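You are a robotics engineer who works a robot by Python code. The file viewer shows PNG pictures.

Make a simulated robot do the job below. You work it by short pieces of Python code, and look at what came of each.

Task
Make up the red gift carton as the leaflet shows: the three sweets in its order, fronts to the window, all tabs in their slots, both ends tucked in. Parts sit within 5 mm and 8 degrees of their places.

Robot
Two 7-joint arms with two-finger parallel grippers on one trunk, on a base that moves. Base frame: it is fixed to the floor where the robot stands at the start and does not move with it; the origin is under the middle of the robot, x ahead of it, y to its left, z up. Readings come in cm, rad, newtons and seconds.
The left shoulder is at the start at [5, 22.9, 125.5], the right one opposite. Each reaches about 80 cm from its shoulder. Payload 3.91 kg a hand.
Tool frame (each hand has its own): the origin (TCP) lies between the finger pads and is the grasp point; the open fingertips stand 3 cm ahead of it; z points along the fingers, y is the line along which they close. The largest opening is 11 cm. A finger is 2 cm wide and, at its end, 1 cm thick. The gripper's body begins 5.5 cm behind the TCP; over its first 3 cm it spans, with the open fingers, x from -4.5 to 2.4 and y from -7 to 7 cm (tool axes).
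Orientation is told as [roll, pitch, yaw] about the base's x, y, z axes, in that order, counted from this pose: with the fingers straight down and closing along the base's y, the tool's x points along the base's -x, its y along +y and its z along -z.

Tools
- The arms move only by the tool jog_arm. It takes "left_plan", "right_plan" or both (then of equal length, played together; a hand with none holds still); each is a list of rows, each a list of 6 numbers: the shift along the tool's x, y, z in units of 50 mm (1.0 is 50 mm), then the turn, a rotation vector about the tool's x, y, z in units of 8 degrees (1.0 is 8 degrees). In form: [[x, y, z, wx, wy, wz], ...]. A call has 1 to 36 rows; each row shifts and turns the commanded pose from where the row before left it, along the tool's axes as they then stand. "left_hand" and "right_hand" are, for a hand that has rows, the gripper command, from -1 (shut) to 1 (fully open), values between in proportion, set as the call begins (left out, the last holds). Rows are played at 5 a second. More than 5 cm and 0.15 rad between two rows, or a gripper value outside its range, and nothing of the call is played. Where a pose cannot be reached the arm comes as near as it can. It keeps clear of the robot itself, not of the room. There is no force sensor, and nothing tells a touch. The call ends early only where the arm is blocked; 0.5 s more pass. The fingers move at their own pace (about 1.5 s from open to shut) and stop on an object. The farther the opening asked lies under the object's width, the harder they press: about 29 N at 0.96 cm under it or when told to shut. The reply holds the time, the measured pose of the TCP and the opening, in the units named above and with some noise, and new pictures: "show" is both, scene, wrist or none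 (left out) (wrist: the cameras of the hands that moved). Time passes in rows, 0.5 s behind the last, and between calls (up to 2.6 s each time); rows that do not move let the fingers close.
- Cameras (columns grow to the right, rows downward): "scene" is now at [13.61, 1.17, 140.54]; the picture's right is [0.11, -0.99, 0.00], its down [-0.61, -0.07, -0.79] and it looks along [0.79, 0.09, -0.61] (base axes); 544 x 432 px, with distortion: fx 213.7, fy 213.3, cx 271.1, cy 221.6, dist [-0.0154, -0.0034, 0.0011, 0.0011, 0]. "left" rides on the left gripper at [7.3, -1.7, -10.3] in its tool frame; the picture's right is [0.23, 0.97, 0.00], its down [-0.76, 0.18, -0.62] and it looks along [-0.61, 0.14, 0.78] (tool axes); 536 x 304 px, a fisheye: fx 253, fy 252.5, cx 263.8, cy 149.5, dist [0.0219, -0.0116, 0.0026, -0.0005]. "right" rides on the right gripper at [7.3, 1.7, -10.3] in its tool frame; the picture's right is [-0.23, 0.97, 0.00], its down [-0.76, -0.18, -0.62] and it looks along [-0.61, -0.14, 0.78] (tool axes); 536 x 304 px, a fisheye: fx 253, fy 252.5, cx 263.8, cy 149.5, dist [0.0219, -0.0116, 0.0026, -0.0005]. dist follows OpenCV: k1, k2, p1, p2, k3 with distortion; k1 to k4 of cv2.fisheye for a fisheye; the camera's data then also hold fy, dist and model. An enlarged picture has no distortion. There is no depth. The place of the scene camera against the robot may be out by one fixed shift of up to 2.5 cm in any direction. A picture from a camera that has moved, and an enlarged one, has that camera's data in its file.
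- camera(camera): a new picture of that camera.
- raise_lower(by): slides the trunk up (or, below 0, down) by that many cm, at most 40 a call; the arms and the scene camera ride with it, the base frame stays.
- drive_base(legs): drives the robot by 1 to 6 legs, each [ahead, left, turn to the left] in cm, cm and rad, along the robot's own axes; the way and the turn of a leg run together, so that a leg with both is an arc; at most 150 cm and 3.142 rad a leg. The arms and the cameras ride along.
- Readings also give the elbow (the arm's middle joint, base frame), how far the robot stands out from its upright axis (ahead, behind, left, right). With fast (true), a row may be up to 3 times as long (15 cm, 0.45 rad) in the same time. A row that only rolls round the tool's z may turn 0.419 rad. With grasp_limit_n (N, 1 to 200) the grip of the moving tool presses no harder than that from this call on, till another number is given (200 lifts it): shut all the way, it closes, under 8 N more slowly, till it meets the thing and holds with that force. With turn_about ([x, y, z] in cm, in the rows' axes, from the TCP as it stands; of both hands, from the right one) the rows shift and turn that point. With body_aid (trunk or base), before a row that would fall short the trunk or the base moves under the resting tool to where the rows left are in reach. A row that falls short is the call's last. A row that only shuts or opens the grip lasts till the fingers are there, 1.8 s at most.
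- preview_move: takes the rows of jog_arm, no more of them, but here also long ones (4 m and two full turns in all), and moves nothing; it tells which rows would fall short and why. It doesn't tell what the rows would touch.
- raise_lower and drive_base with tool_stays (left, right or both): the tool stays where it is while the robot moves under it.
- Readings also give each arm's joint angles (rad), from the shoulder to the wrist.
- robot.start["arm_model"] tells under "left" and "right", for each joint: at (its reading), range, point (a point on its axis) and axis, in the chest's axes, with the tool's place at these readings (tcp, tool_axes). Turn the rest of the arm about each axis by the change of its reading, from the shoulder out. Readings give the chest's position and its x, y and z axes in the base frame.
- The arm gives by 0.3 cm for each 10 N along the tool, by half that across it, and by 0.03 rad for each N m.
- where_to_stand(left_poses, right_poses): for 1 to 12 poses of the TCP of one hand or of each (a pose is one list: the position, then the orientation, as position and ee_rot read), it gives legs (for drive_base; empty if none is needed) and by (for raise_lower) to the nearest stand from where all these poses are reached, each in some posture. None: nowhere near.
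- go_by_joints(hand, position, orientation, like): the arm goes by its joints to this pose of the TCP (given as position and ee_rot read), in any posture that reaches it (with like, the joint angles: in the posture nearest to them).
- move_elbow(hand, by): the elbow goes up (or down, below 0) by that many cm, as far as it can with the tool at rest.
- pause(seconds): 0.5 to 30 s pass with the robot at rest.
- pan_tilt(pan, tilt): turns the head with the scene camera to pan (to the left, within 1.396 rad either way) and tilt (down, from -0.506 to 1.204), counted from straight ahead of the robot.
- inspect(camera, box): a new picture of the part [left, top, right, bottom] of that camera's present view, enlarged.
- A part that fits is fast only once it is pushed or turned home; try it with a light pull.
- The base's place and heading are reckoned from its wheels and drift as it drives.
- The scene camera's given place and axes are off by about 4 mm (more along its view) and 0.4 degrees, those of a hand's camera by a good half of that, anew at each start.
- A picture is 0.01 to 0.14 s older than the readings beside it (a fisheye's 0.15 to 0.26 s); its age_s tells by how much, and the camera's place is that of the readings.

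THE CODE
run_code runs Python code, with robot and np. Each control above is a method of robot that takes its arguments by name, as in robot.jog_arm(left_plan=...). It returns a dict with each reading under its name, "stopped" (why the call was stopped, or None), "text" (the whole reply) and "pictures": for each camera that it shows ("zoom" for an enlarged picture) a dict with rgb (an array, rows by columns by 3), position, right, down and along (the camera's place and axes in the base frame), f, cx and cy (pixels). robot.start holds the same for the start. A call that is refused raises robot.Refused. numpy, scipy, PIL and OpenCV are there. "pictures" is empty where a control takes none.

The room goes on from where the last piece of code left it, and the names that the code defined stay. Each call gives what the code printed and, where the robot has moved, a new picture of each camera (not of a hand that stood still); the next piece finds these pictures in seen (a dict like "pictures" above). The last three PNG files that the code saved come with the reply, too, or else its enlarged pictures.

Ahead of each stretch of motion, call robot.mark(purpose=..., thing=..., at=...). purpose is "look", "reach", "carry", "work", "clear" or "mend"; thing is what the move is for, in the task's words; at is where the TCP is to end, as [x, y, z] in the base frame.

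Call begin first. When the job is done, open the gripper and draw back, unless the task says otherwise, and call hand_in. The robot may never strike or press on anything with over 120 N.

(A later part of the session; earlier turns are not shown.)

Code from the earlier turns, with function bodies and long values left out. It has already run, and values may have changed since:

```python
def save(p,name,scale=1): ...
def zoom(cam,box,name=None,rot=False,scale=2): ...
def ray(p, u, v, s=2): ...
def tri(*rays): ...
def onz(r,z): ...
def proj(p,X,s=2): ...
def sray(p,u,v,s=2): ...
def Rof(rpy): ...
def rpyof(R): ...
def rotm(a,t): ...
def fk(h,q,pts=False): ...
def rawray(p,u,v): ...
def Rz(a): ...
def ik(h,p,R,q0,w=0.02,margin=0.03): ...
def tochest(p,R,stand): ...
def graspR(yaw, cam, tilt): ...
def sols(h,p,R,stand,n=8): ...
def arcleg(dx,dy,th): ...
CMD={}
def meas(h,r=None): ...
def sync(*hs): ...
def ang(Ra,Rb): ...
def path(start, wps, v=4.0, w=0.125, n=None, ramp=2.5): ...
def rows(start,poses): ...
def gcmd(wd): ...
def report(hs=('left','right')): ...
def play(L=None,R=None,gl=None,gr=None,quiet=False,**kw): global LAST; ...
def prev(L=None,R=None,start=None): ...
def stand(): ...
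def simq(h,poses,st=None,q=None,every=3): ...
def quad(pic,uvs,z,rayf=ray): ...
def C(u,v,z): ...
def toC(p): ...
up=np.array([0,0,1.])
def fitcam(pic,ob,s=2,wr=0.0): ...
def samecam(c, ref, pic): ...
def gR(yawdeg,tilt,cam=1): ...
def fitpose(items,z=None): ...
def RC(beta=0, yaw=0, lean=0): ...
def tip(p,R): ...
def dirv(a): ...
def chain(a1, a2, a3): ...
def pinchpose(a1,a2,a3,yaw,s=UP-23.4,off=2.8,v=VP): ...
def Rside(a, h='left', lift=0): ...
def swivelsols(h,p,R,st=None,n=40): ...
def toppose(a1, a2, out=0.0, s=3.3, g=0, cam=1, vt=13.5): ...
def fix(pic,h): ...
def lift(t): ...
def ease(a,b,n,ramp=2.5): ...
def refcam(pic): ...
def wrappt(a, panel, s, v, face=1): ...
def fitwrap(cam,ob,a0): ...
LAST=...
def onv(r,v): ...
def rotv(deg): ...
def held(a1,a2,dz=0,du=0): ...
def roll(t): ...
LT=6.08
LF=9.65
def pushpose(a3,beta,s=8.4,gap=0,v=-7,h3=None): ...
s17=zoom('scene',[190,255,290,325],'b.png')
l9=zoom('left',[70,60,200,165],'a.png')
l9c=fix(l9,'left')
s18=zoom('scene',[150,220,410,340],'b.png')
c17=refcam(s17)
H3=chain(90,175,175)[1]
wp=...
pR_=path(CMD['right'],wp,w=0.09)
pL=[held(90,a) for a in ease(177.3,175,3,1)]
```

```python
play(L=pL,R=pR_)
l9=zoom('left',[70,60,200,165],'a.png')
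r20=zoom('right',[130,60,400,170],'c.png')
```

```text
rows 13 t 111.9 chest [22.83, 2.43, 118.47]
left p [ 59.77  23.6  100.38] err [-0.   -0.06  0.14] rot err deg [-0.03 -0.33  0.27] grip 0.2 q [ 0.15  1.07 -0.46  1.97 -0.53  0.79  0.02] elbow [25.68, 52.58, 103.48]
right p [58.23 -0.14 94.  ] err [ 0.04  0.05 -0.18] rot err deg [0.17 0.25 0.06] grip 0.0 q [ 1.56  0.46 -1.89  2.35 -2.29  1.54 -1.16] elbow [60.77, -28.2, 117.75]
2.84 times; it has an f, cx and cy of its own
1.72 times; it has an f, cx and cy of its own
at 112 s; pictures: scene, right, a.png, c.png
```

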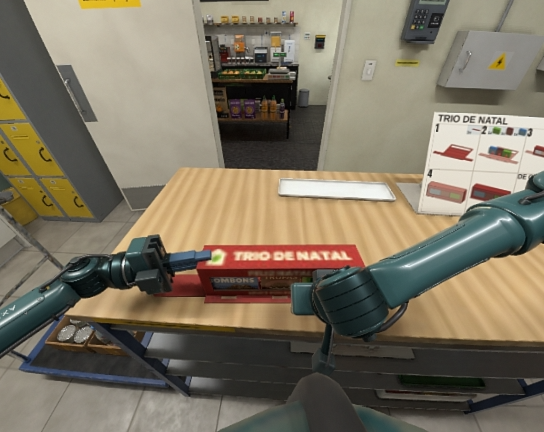

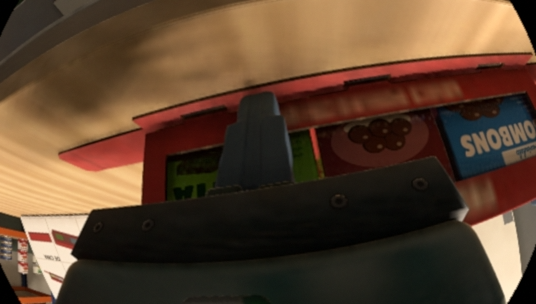

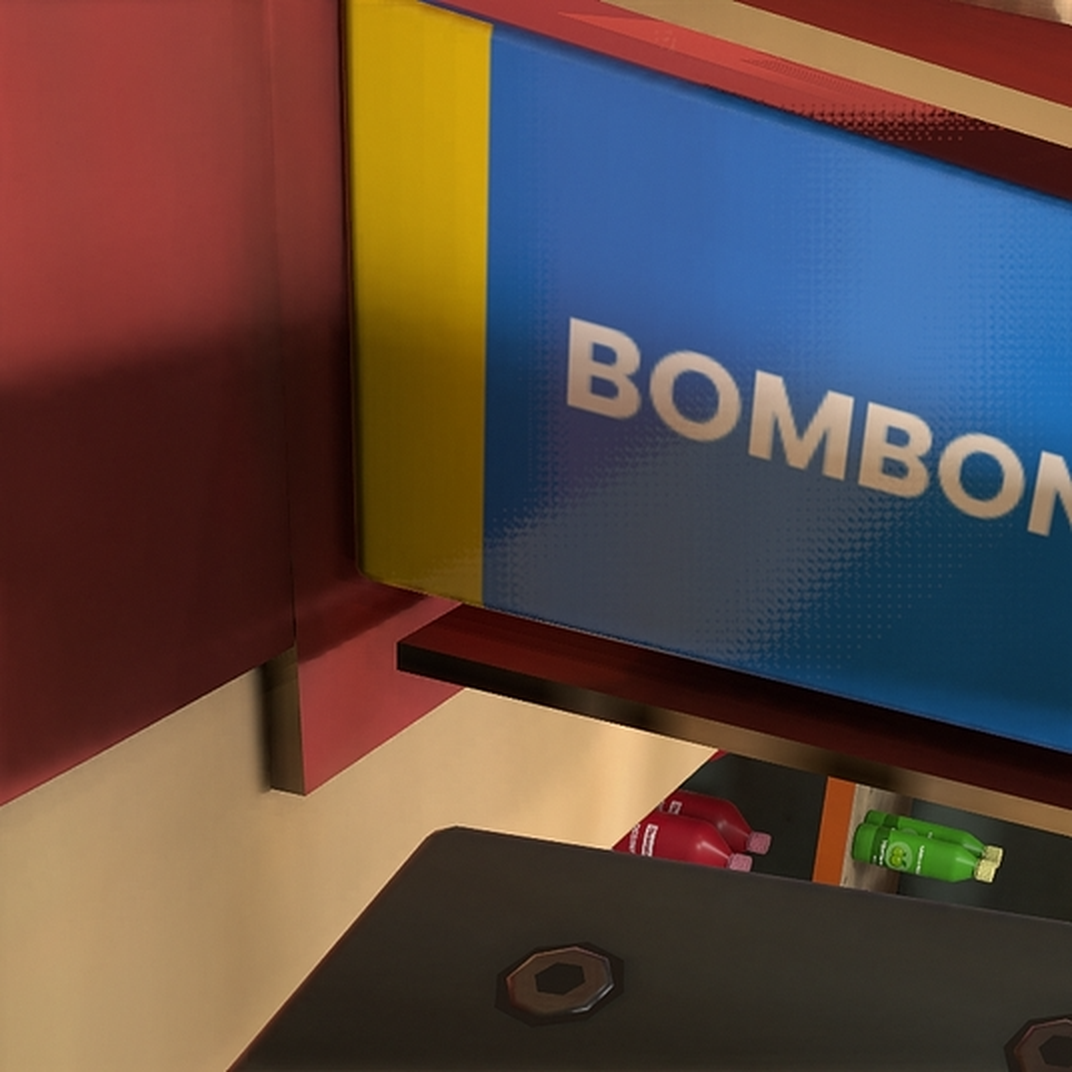

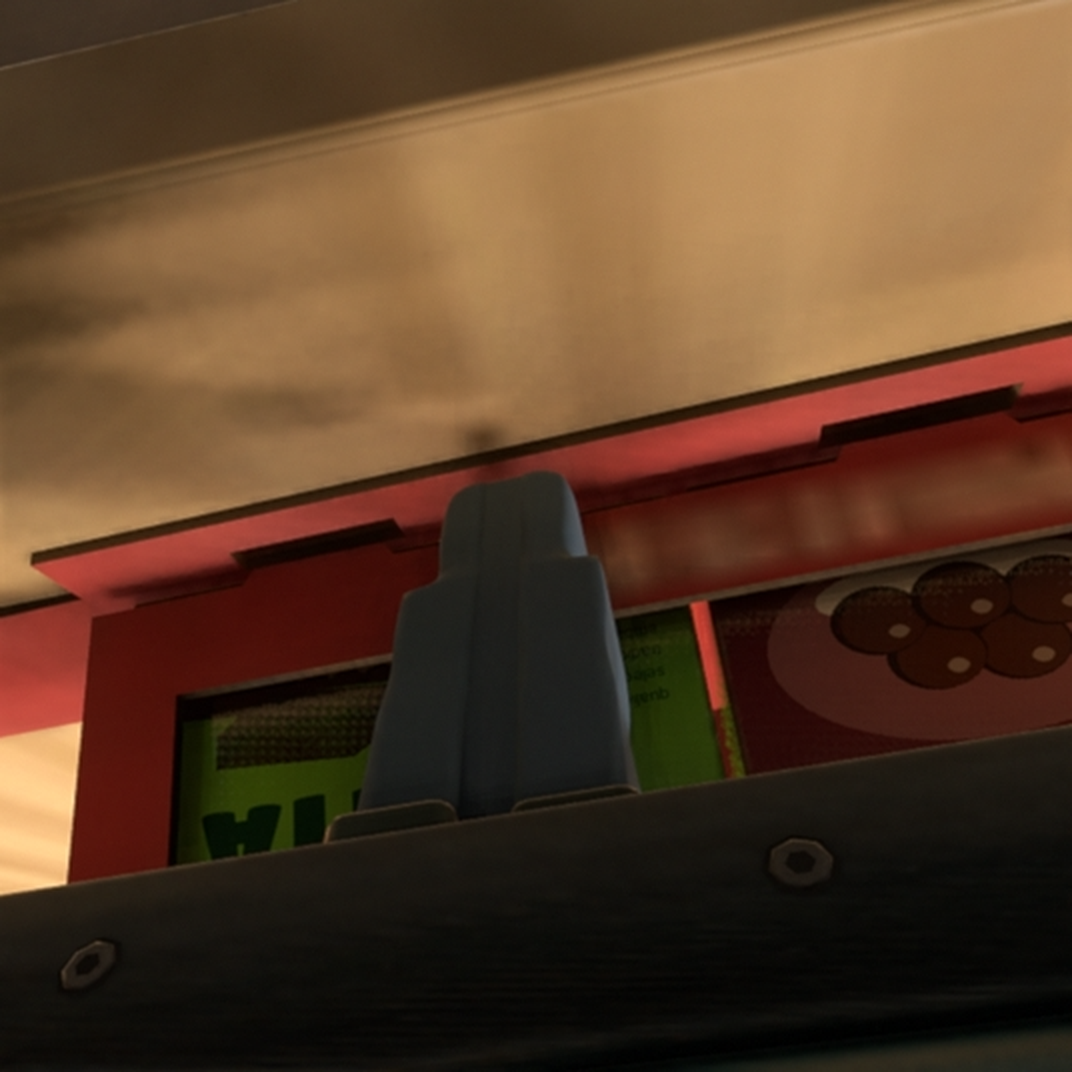

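```python
l9c=fix(l9,'left')
def prof(pic,pts):
    pc=fix(pic,'left');E=[onv(ray(pc,*uv),v-0.35) for uv,v in pts];print([ (e-E[0])[[0,2]].round(2) for e in E[1:]],'base corner',E[0])
prof(l9,[((305,795),16.05),((397,642),15.58),((397,670),15.58)])
robot.mark(purpose='mend',thing='tabs of the carton',at=list(held(90,182,-0.35)[0]))
pR0,RR0=CMD['right']
seq=[(176,0),(177.7,0),(179.4,0),(180.8,-0.05),(181.6,-0.2),(182,-0.35),(182,-0.35)]
play(L=[held(90,a,dz) for a,dz in seq],R=[(pR0-up*min(0.55,LT*np.radians(a-175)),RR0) for a,dz in seq])
l9=zoom('left',[70,60,200,165],'a.png')
r20=zoom('right',[130,60,400,170],'c.png')
```

```text
[array([1.49, 0.51]), array([1.21, 0.51])] base corner [-0.1  15.7  90.52]
rows 7 t 114.1 chest [22.62, 2.23, 118.48]
left p [59.59 23.49 99.93] err [-0.17 -0.17  0.52] rot err deg [-0.42  0.34  0.23] grip 0.2 q [ 0.11  1.03 -0.43  1.95 -0.54  0.81 -0.1 ] elbow [25.25, 52.07, 102.2]
right p [58.27 -0.25 93.67] err [ 0.08 -0.06  0.04] rot err deg [0.07 0.24 0.01] grip 0.0 q [ 1.55  0.46 -1.9   2.35 -2.31  1.53 -1.16] elbow [60.32, -28.43, 117.11]
2.84 times; it has an f, cx and cy of its own
1.72 times; it has an f, cx and cy of its own
at 114 s; pictures: scene, right, left, a.png, c.png
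```

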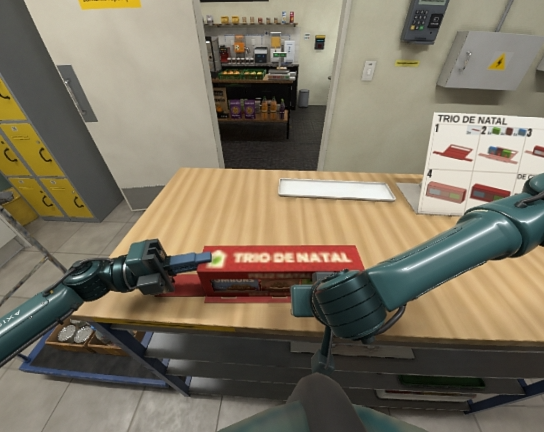

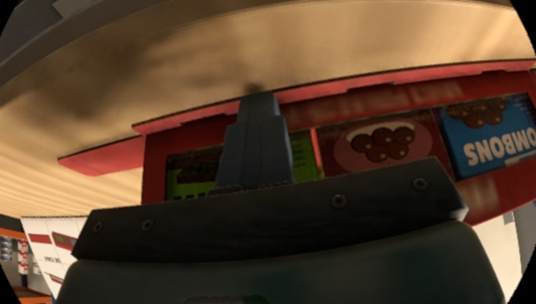

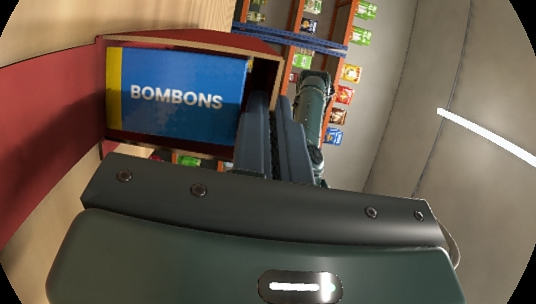

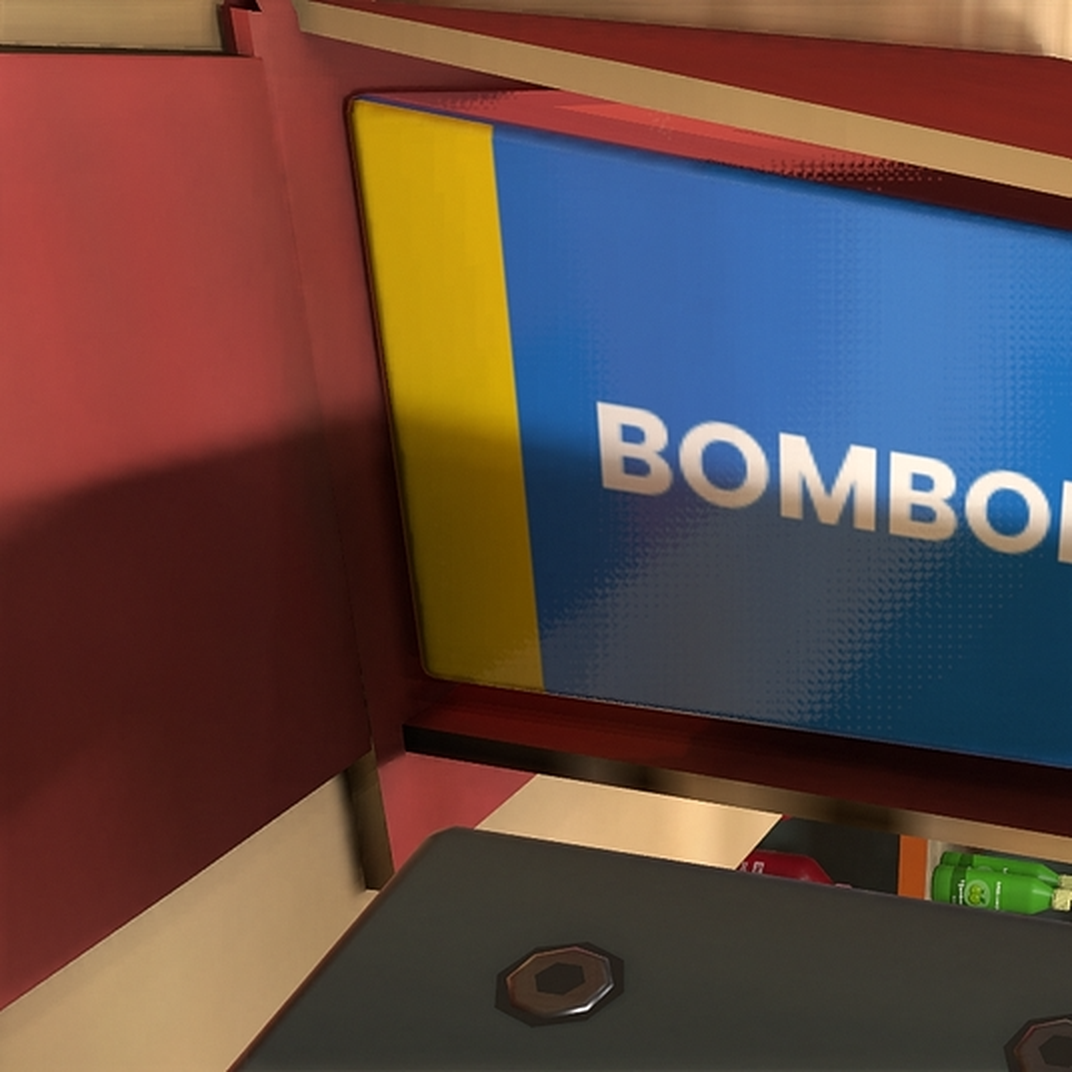

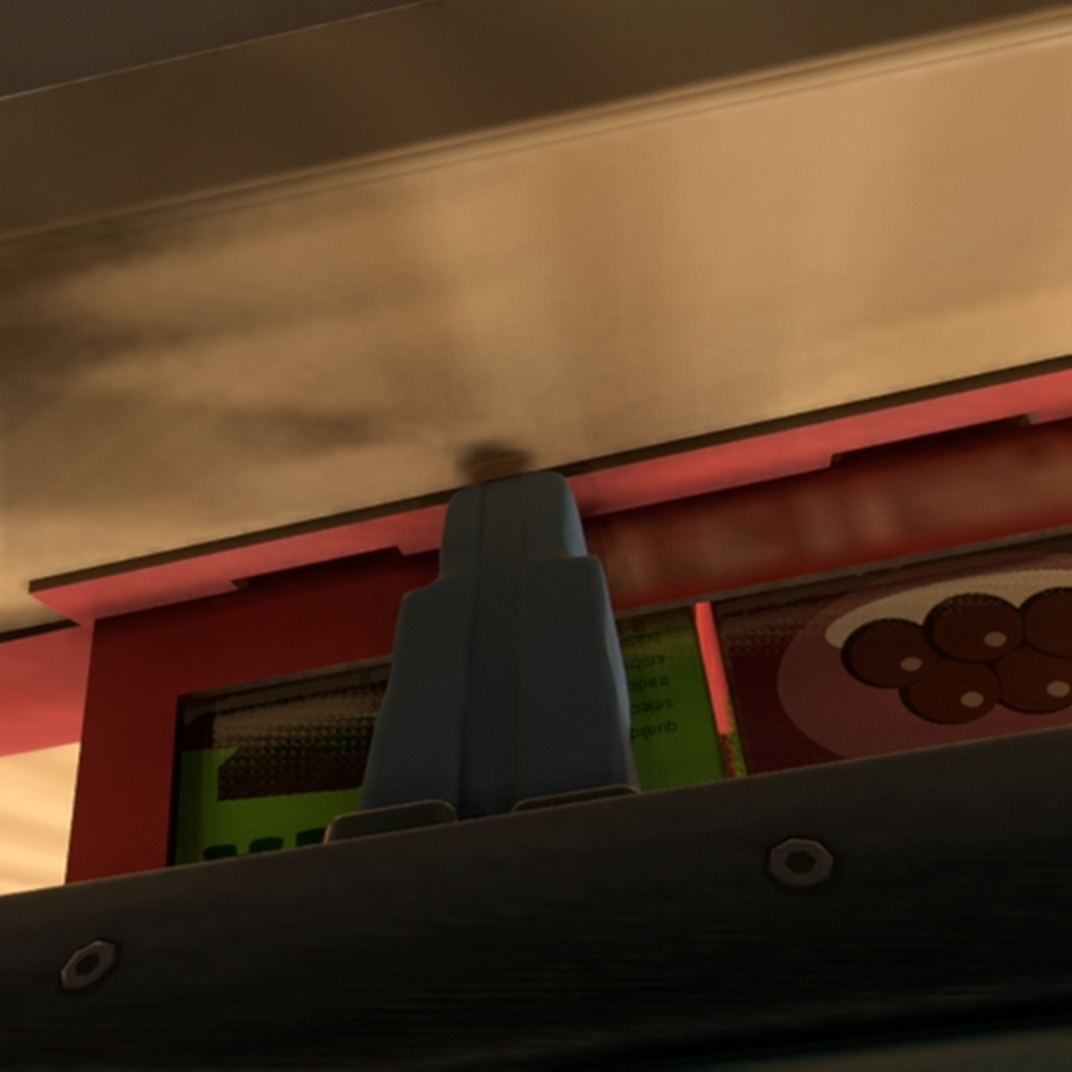

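```python
robot.mark(purpose='work',thing='tabs of the carton',at=list(held(90,178.8,0.05)[0]))
pR0,RR0=CMD['right'];back=-(C(1,0,0)-C(0,0,0))
seq=[(181.5,-0.2),(180.8,-0.05),(180,0.03),(179.3,0.05),(178.8,0.05)]
play(L=[held(90,a,dz) for a,dz in seq],R=[(pR0+back*d,RR0) for d in (0.15,0.35,0.45,0.45,0.45)])
l9=zoom('left',[70,60,200,165],'a.png')
r20=zoom('right',[130,60,400,170],'c.png')
```

```text
rows 5 t 116.0 chest [22.82, 2.34, 118.39]
left p [ 59.71  23.63 100.07] err [-0.05 -0.03  0.04] rot err deg [-0.07 -0.42  0.07] grip 0.2 q [ 0.13  1.05 -0.44  1.95 -0.54  0.81 -0.06] elbow [25.65, 52.53, 102.7]
right p [57.86 -0.32 93.5 ] err [ 0.11 -0.07 -0.13] rot err deg [ 0.07  0.24 -0.05] grip 0.0 q [ 1.55  0.46 -1.91  2.36 -2.31  1.55 -1.15] elbow [60.68, -28.24, 117.12]
2.84 times; it has an f, cx and cy of its own
1.72 times; it has an f, cx and cy of its own
at 116 s; pictures: scene, right, a.png, c.png
```

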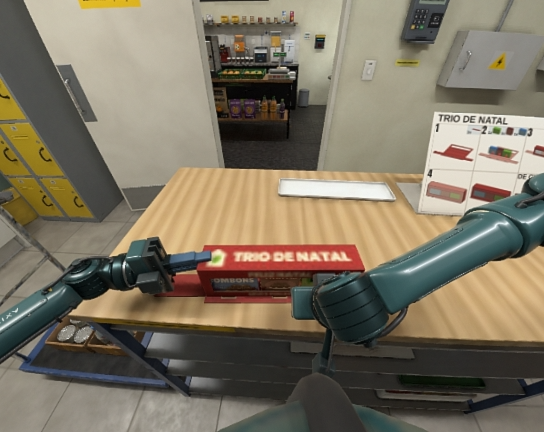

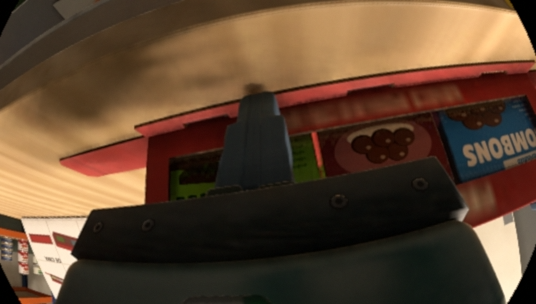

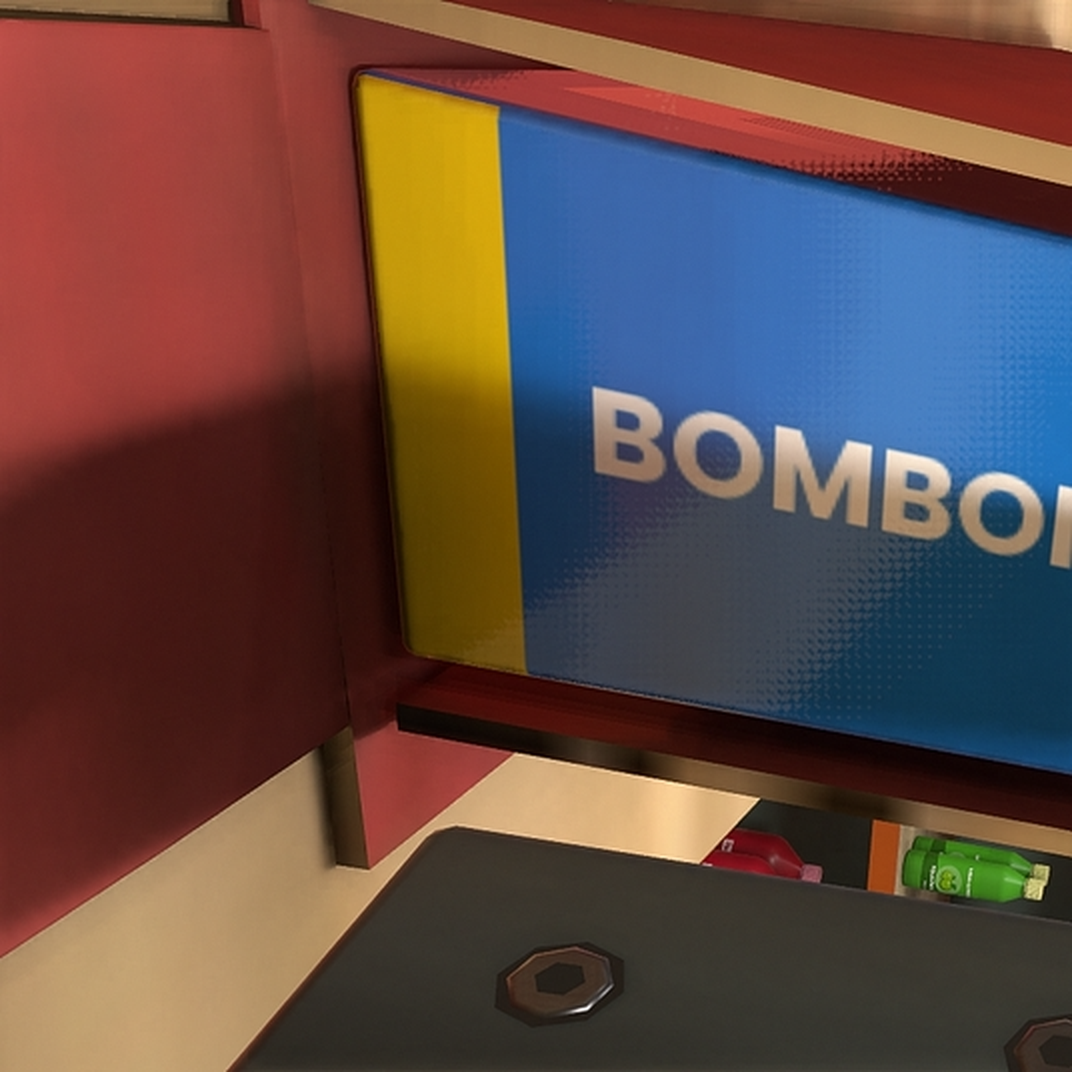

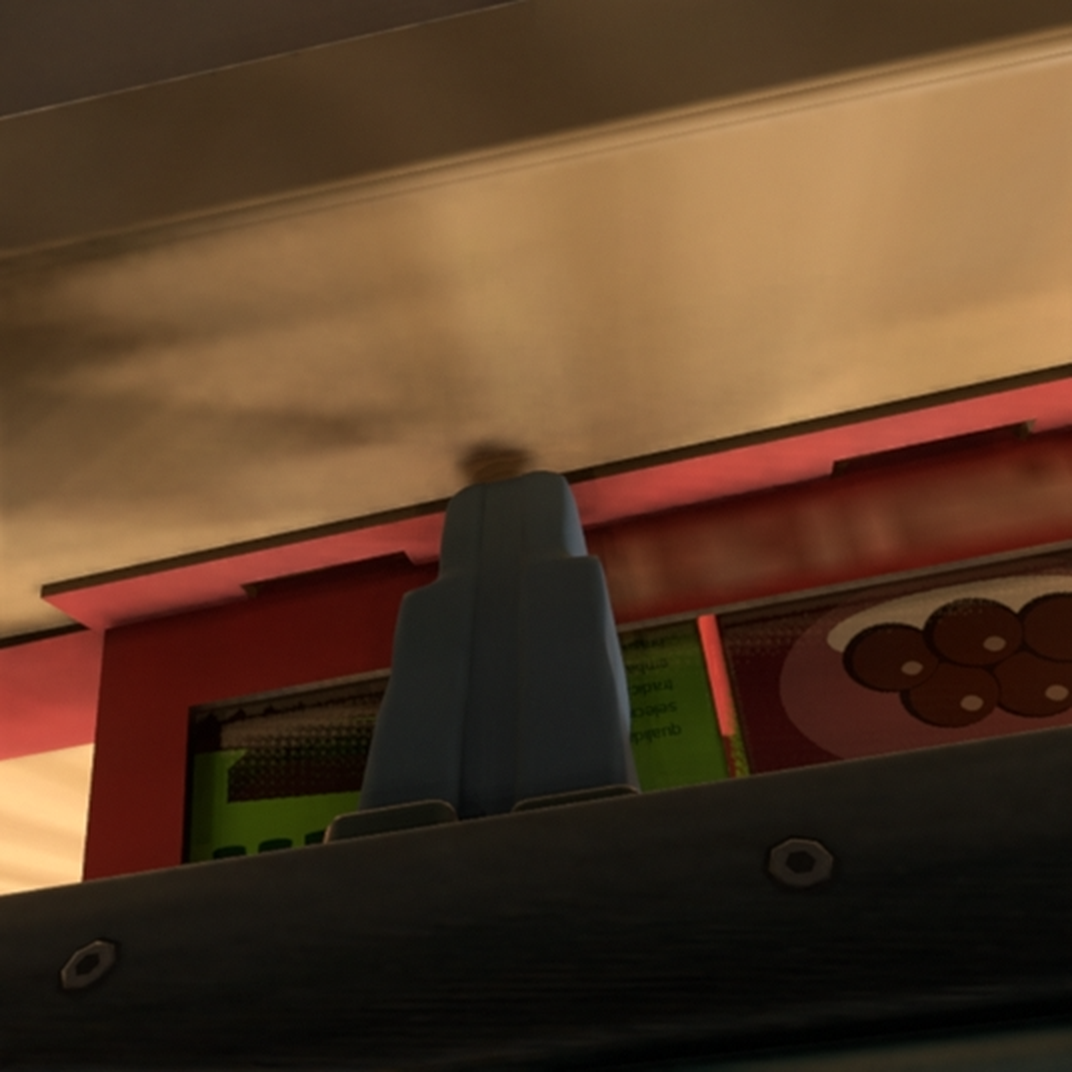

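```python
prof(l9,[((369,868),16.05),((397,703),15.58),((397,730),15.58),((351,727),16.05),((337,864),16.05),((405,650),15.35)])
print('pressed (approx, same camera)');prof(l9,[((392,871),16.05),((402,706),15.58),((402,735),15.58),((371,728),16.05),((361,868),16.05),((425,652),15.35)])
print(toC(LAST['left_position']),np.degrees(np.arcsin(meas('left')[1][2,:])))
l11=zoom('left',[85,125,135,165],'a.png')
r21=zoom('right',[335,60,405,105],'c.png')
s19=zoom('scene',[198,275,298,315],'b.png')
```

```text
[array([1.5 , 0.08]), array([1.22, 0.06]), array([ 1.43, -0.04]), array([-0.02, -0.27]), array([1.92, 0.05])] base corner [-0.02 15.7  90.5 ]
pressed (approx, same camera)
[array([ 1.46, -0.07]), array([ 1.17, -0.09]), array([ 1.45, -0.07]), array([-0.02, -0.27]), array([1.93, 0.03])] base corner [-0.01 15.7  90.7 ]
[  3.41  16.42 100.07] [-0.8  89.2  -0.05]
7.25 times; it has an f, cx and cy of its own
5.91 times; it has an f, cx and cy of its own
5.42 times; it has an f, cx and cy of its own
at 116 s; pictures: a.png, c.png, b.png
```

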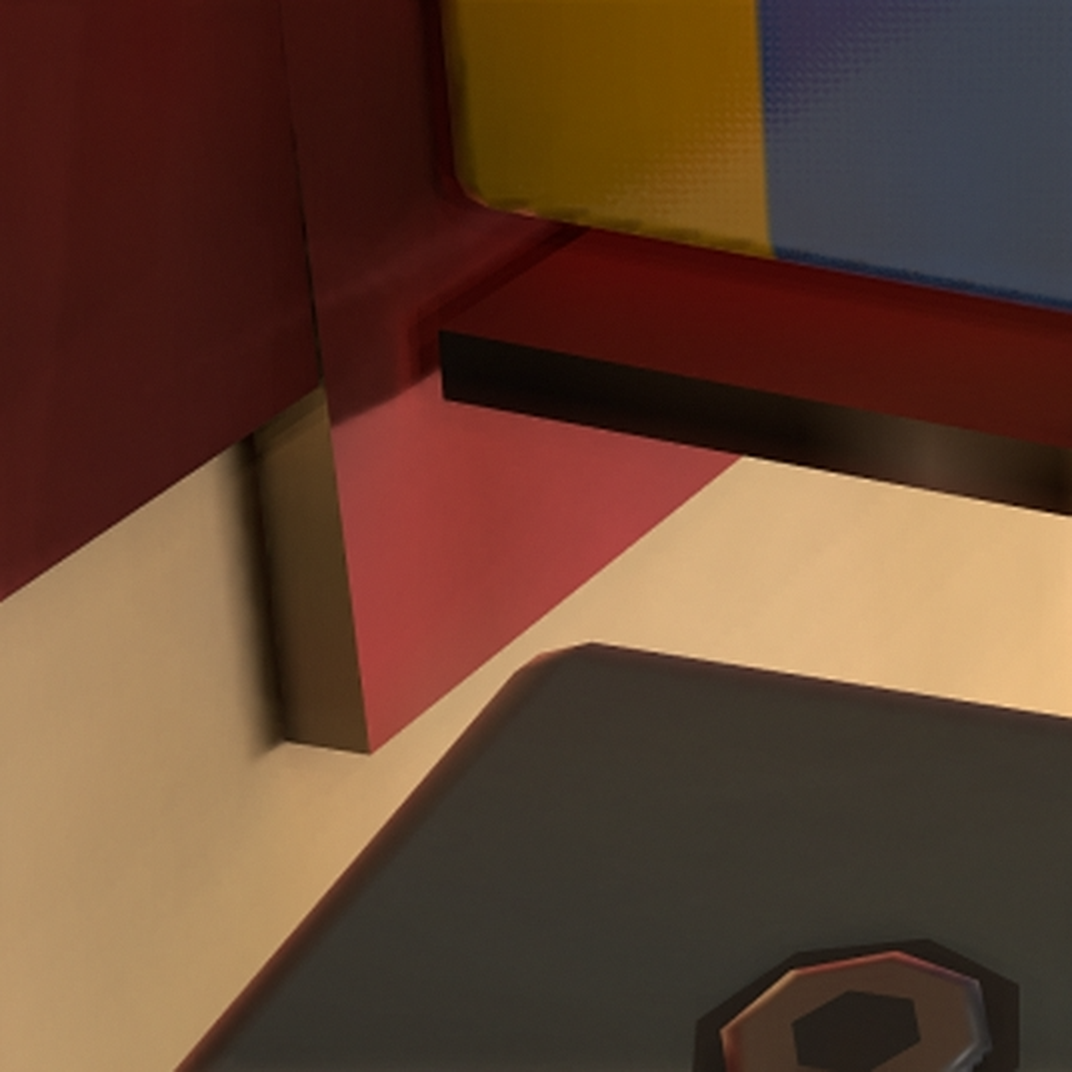

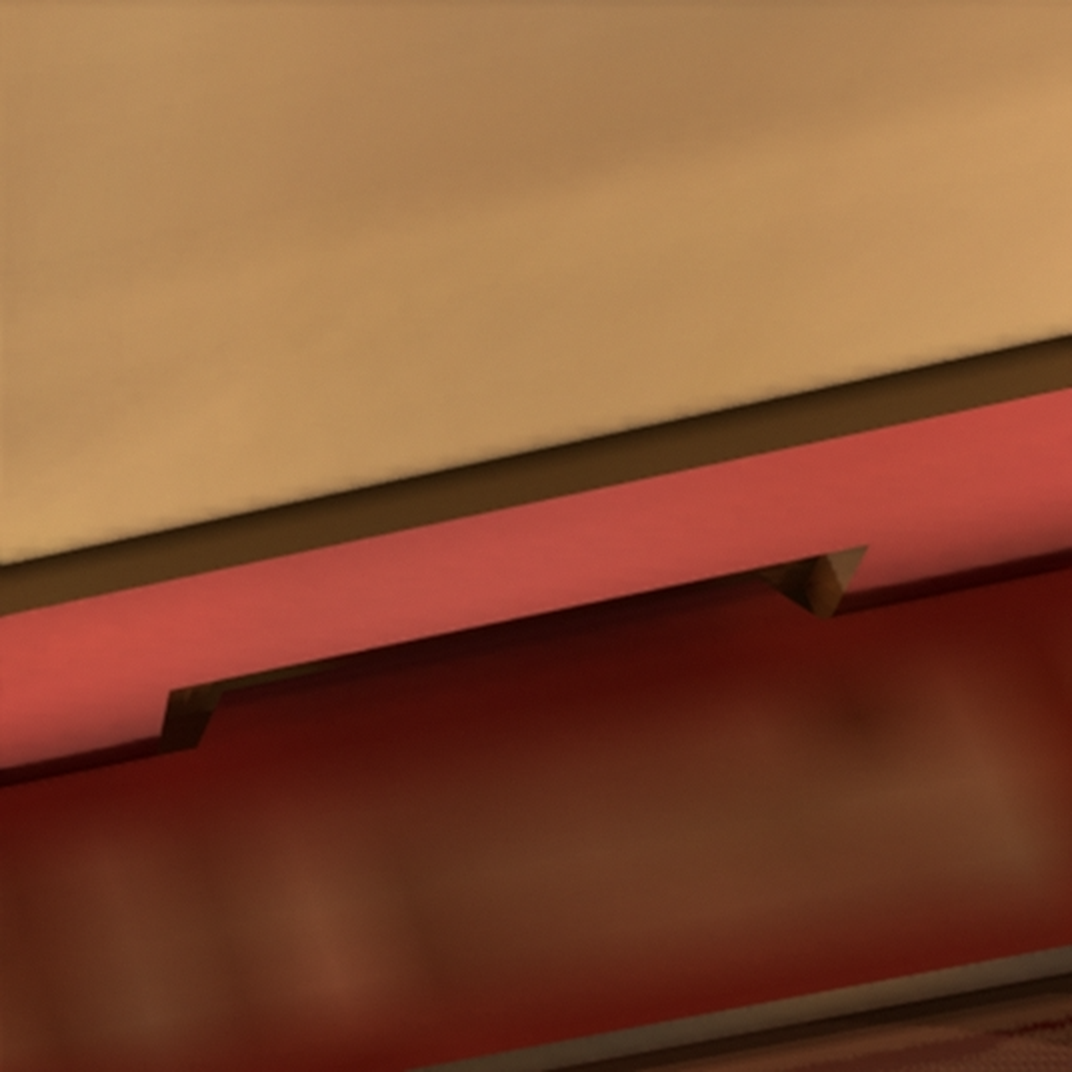

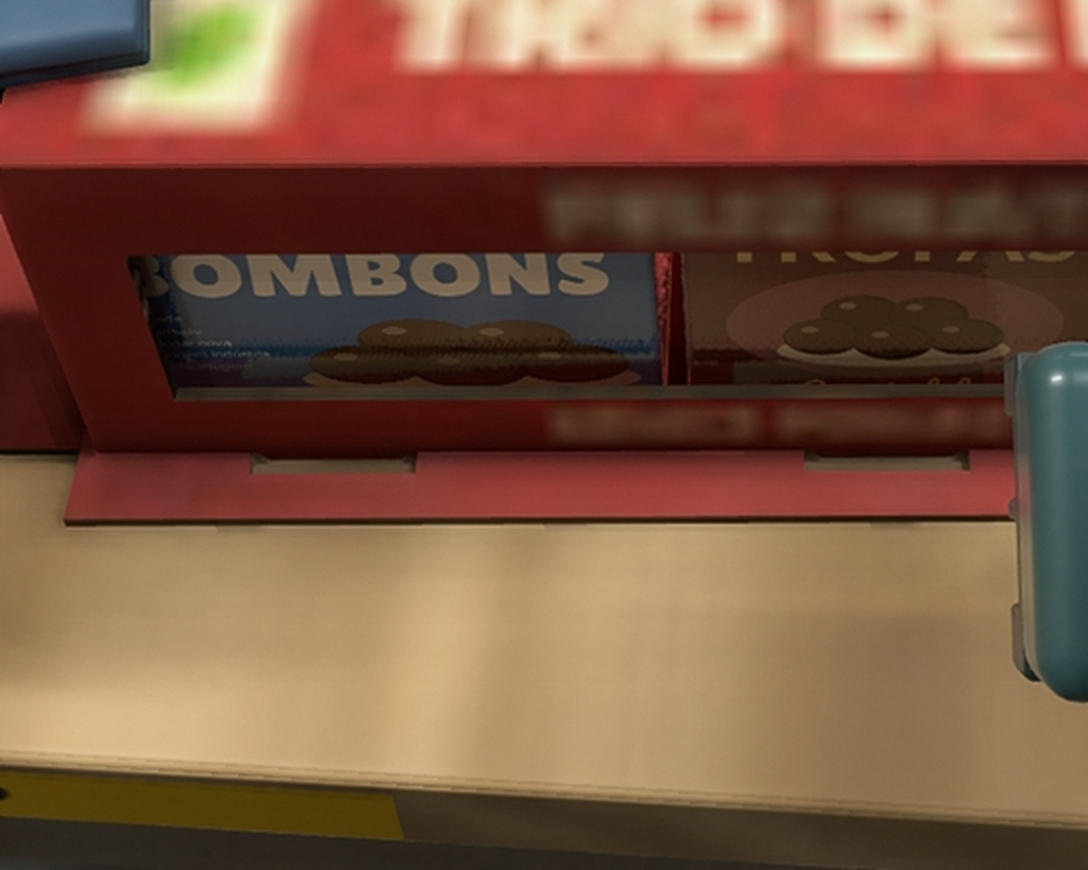

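```python
robot.mark(purpose='work',thing='tabs of the carton',at=list(held(90,180,0.03)[0]))
seq=[(180.3,-0.05),(181.6,-0.25),(182,-0.35),(181.2,-0.15),(180.2,0.0)]
play(L=[held(90,a,dz) for a,dz in seq])
robot.mark(purpose='clear',thing='top panel of the carton',at=list(CMD['left'][0]))
play(L=[CMD['left']]*2,gl=0.6)
l9=zoom('left',[70,60,200,165],'a.png')
l12=zoom('left',[215,30,325,140],'c.png')
```

```text
rows 5 t 117.4 chest [22.79, 2.36, 118.38]
left p [59.75 23.65 99.96] err [-0.01 -0.01  0.07] rot err deg [-0.07 -0.24  0.07] grip 0.2 q [ 0.12  1.04 -0.43  1.95 -0.54  0.81 -0.08] elbow [25.29, 52.09, 102.62]
rows 2 t 118.2 chest [22.81, 2.36, 118.39]
left p [59.89 23.61 99.84] err [ 0.13 -0.05 -0.05] rot err deg [-0.07 -0.24  0.07] grip 0.59 q [ 0.12  1.04 -0.44  1.95 -0.55  0.81 -0.08] elbow [25.29, 52.07, 102.45]
2.84 times; it has an f, cx and cy of its own
4.39 times; it has an f, cx and cy of its own
at 118 s; pictures: scene, left, a.png, c.png
```

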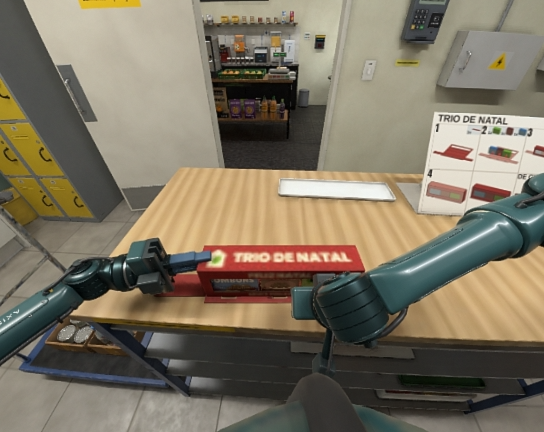

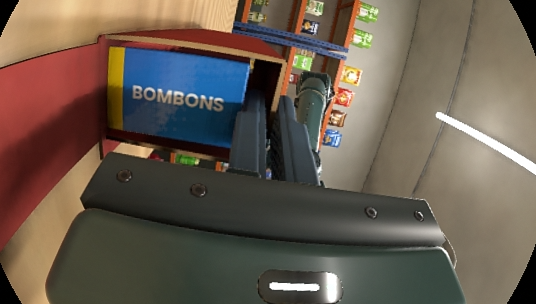

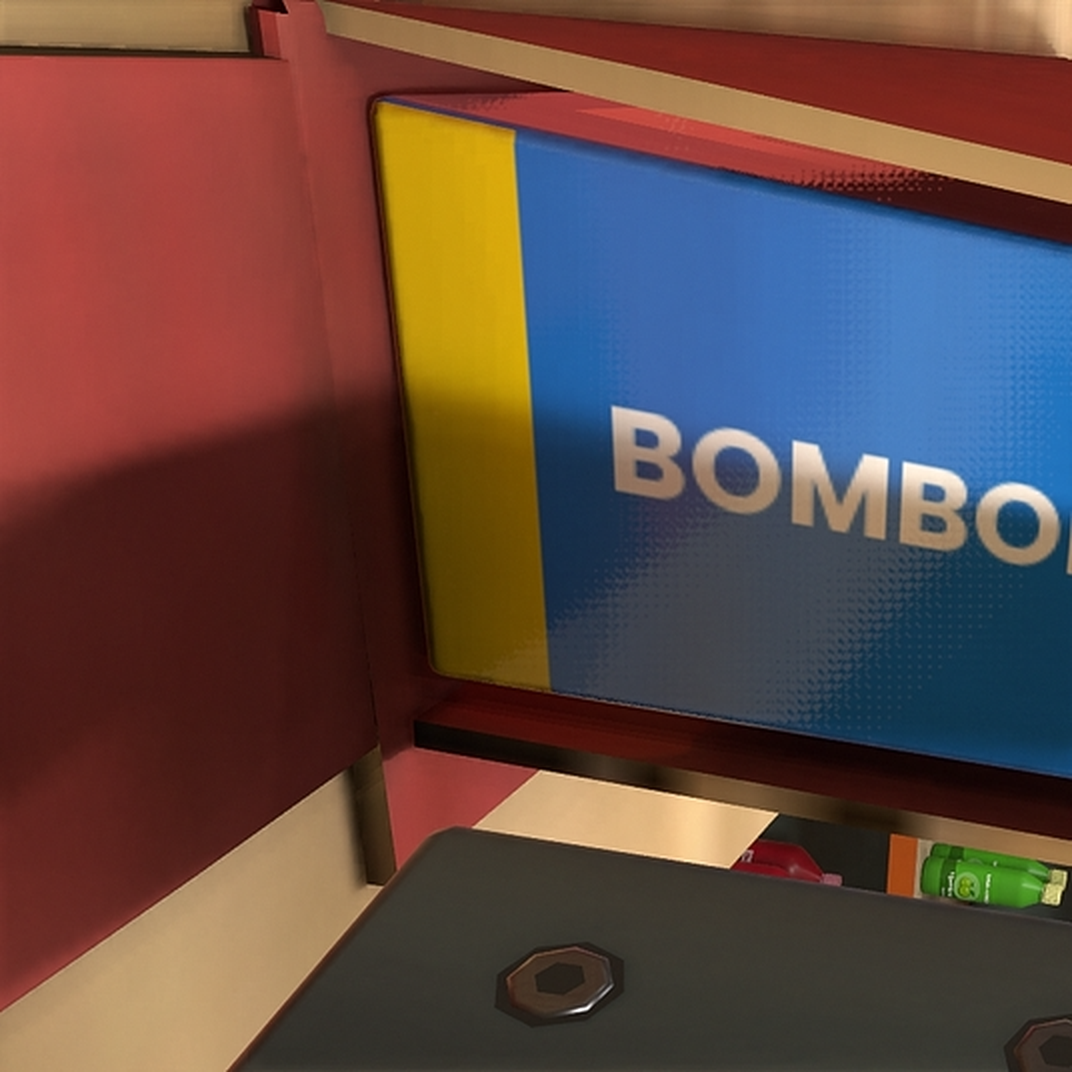

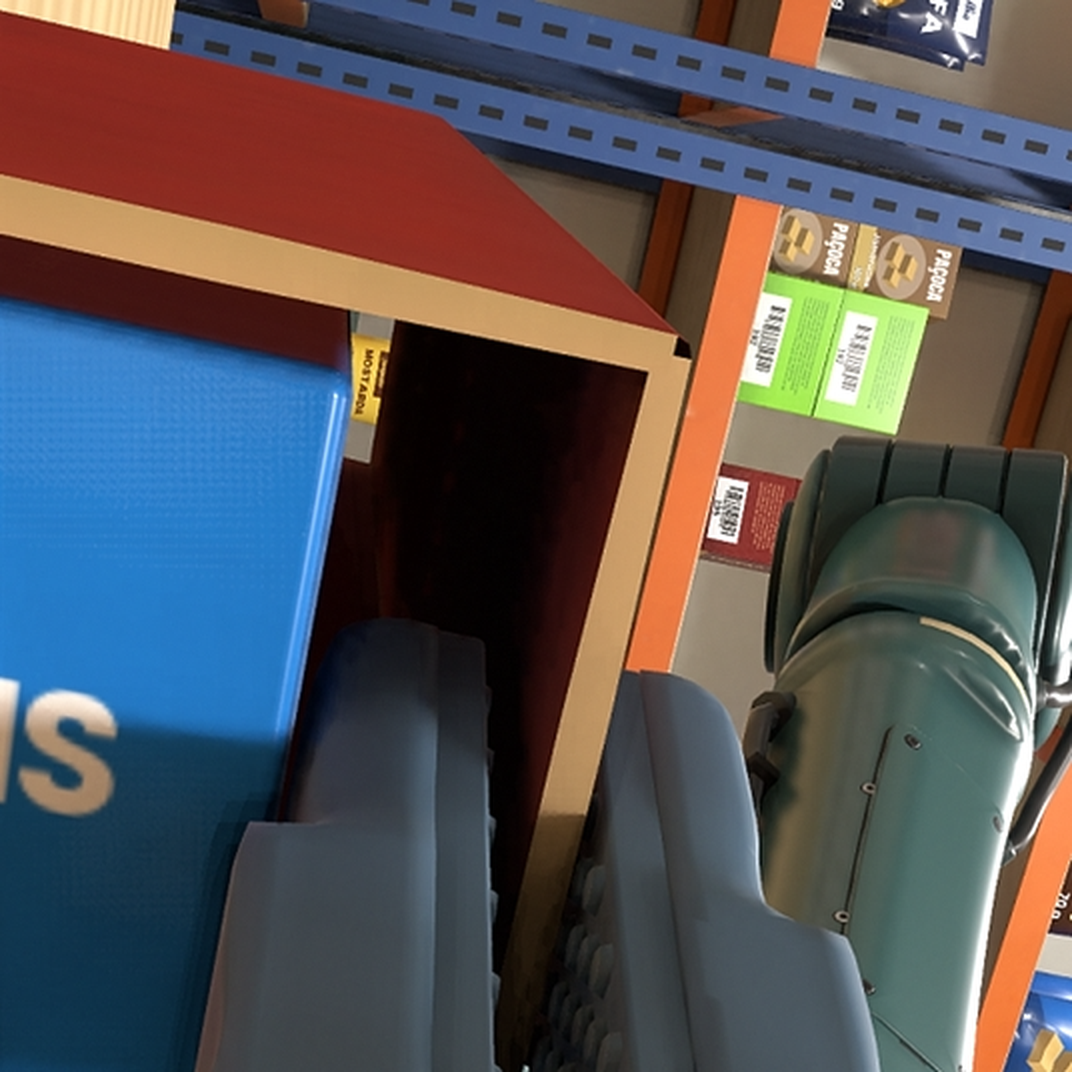

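```python
pL0,RL0=CMD['left']
play(L=[(pL0+up*0.08,RL0),(pL0+up*0.13,RL0)],gl=0.92)
l9=zoom('left',[70,60,200,165],'a.png')
l12=zoom('left',[215,30,325,140],'c.png')
```

```text
rows 2 t 118.8 chest [22.81, 2.36, 118.39]
left p [59.79 23.6  99.85] err [ 0.03 -0.06 -0.17] rot err deg [-0.07 -0.24  0.07] grip 0.93 q [ 0.12  1.04 -0.44  1.95 -0.54  0.81 -0.07] elbow [25.29, 52.07, 102.45]
2.84 times; it has an f, cx and cy of its own
4.39 times; it has an f, cx and cy of its own
at 119 s; pictures: scene, left, a.png, c.png
```

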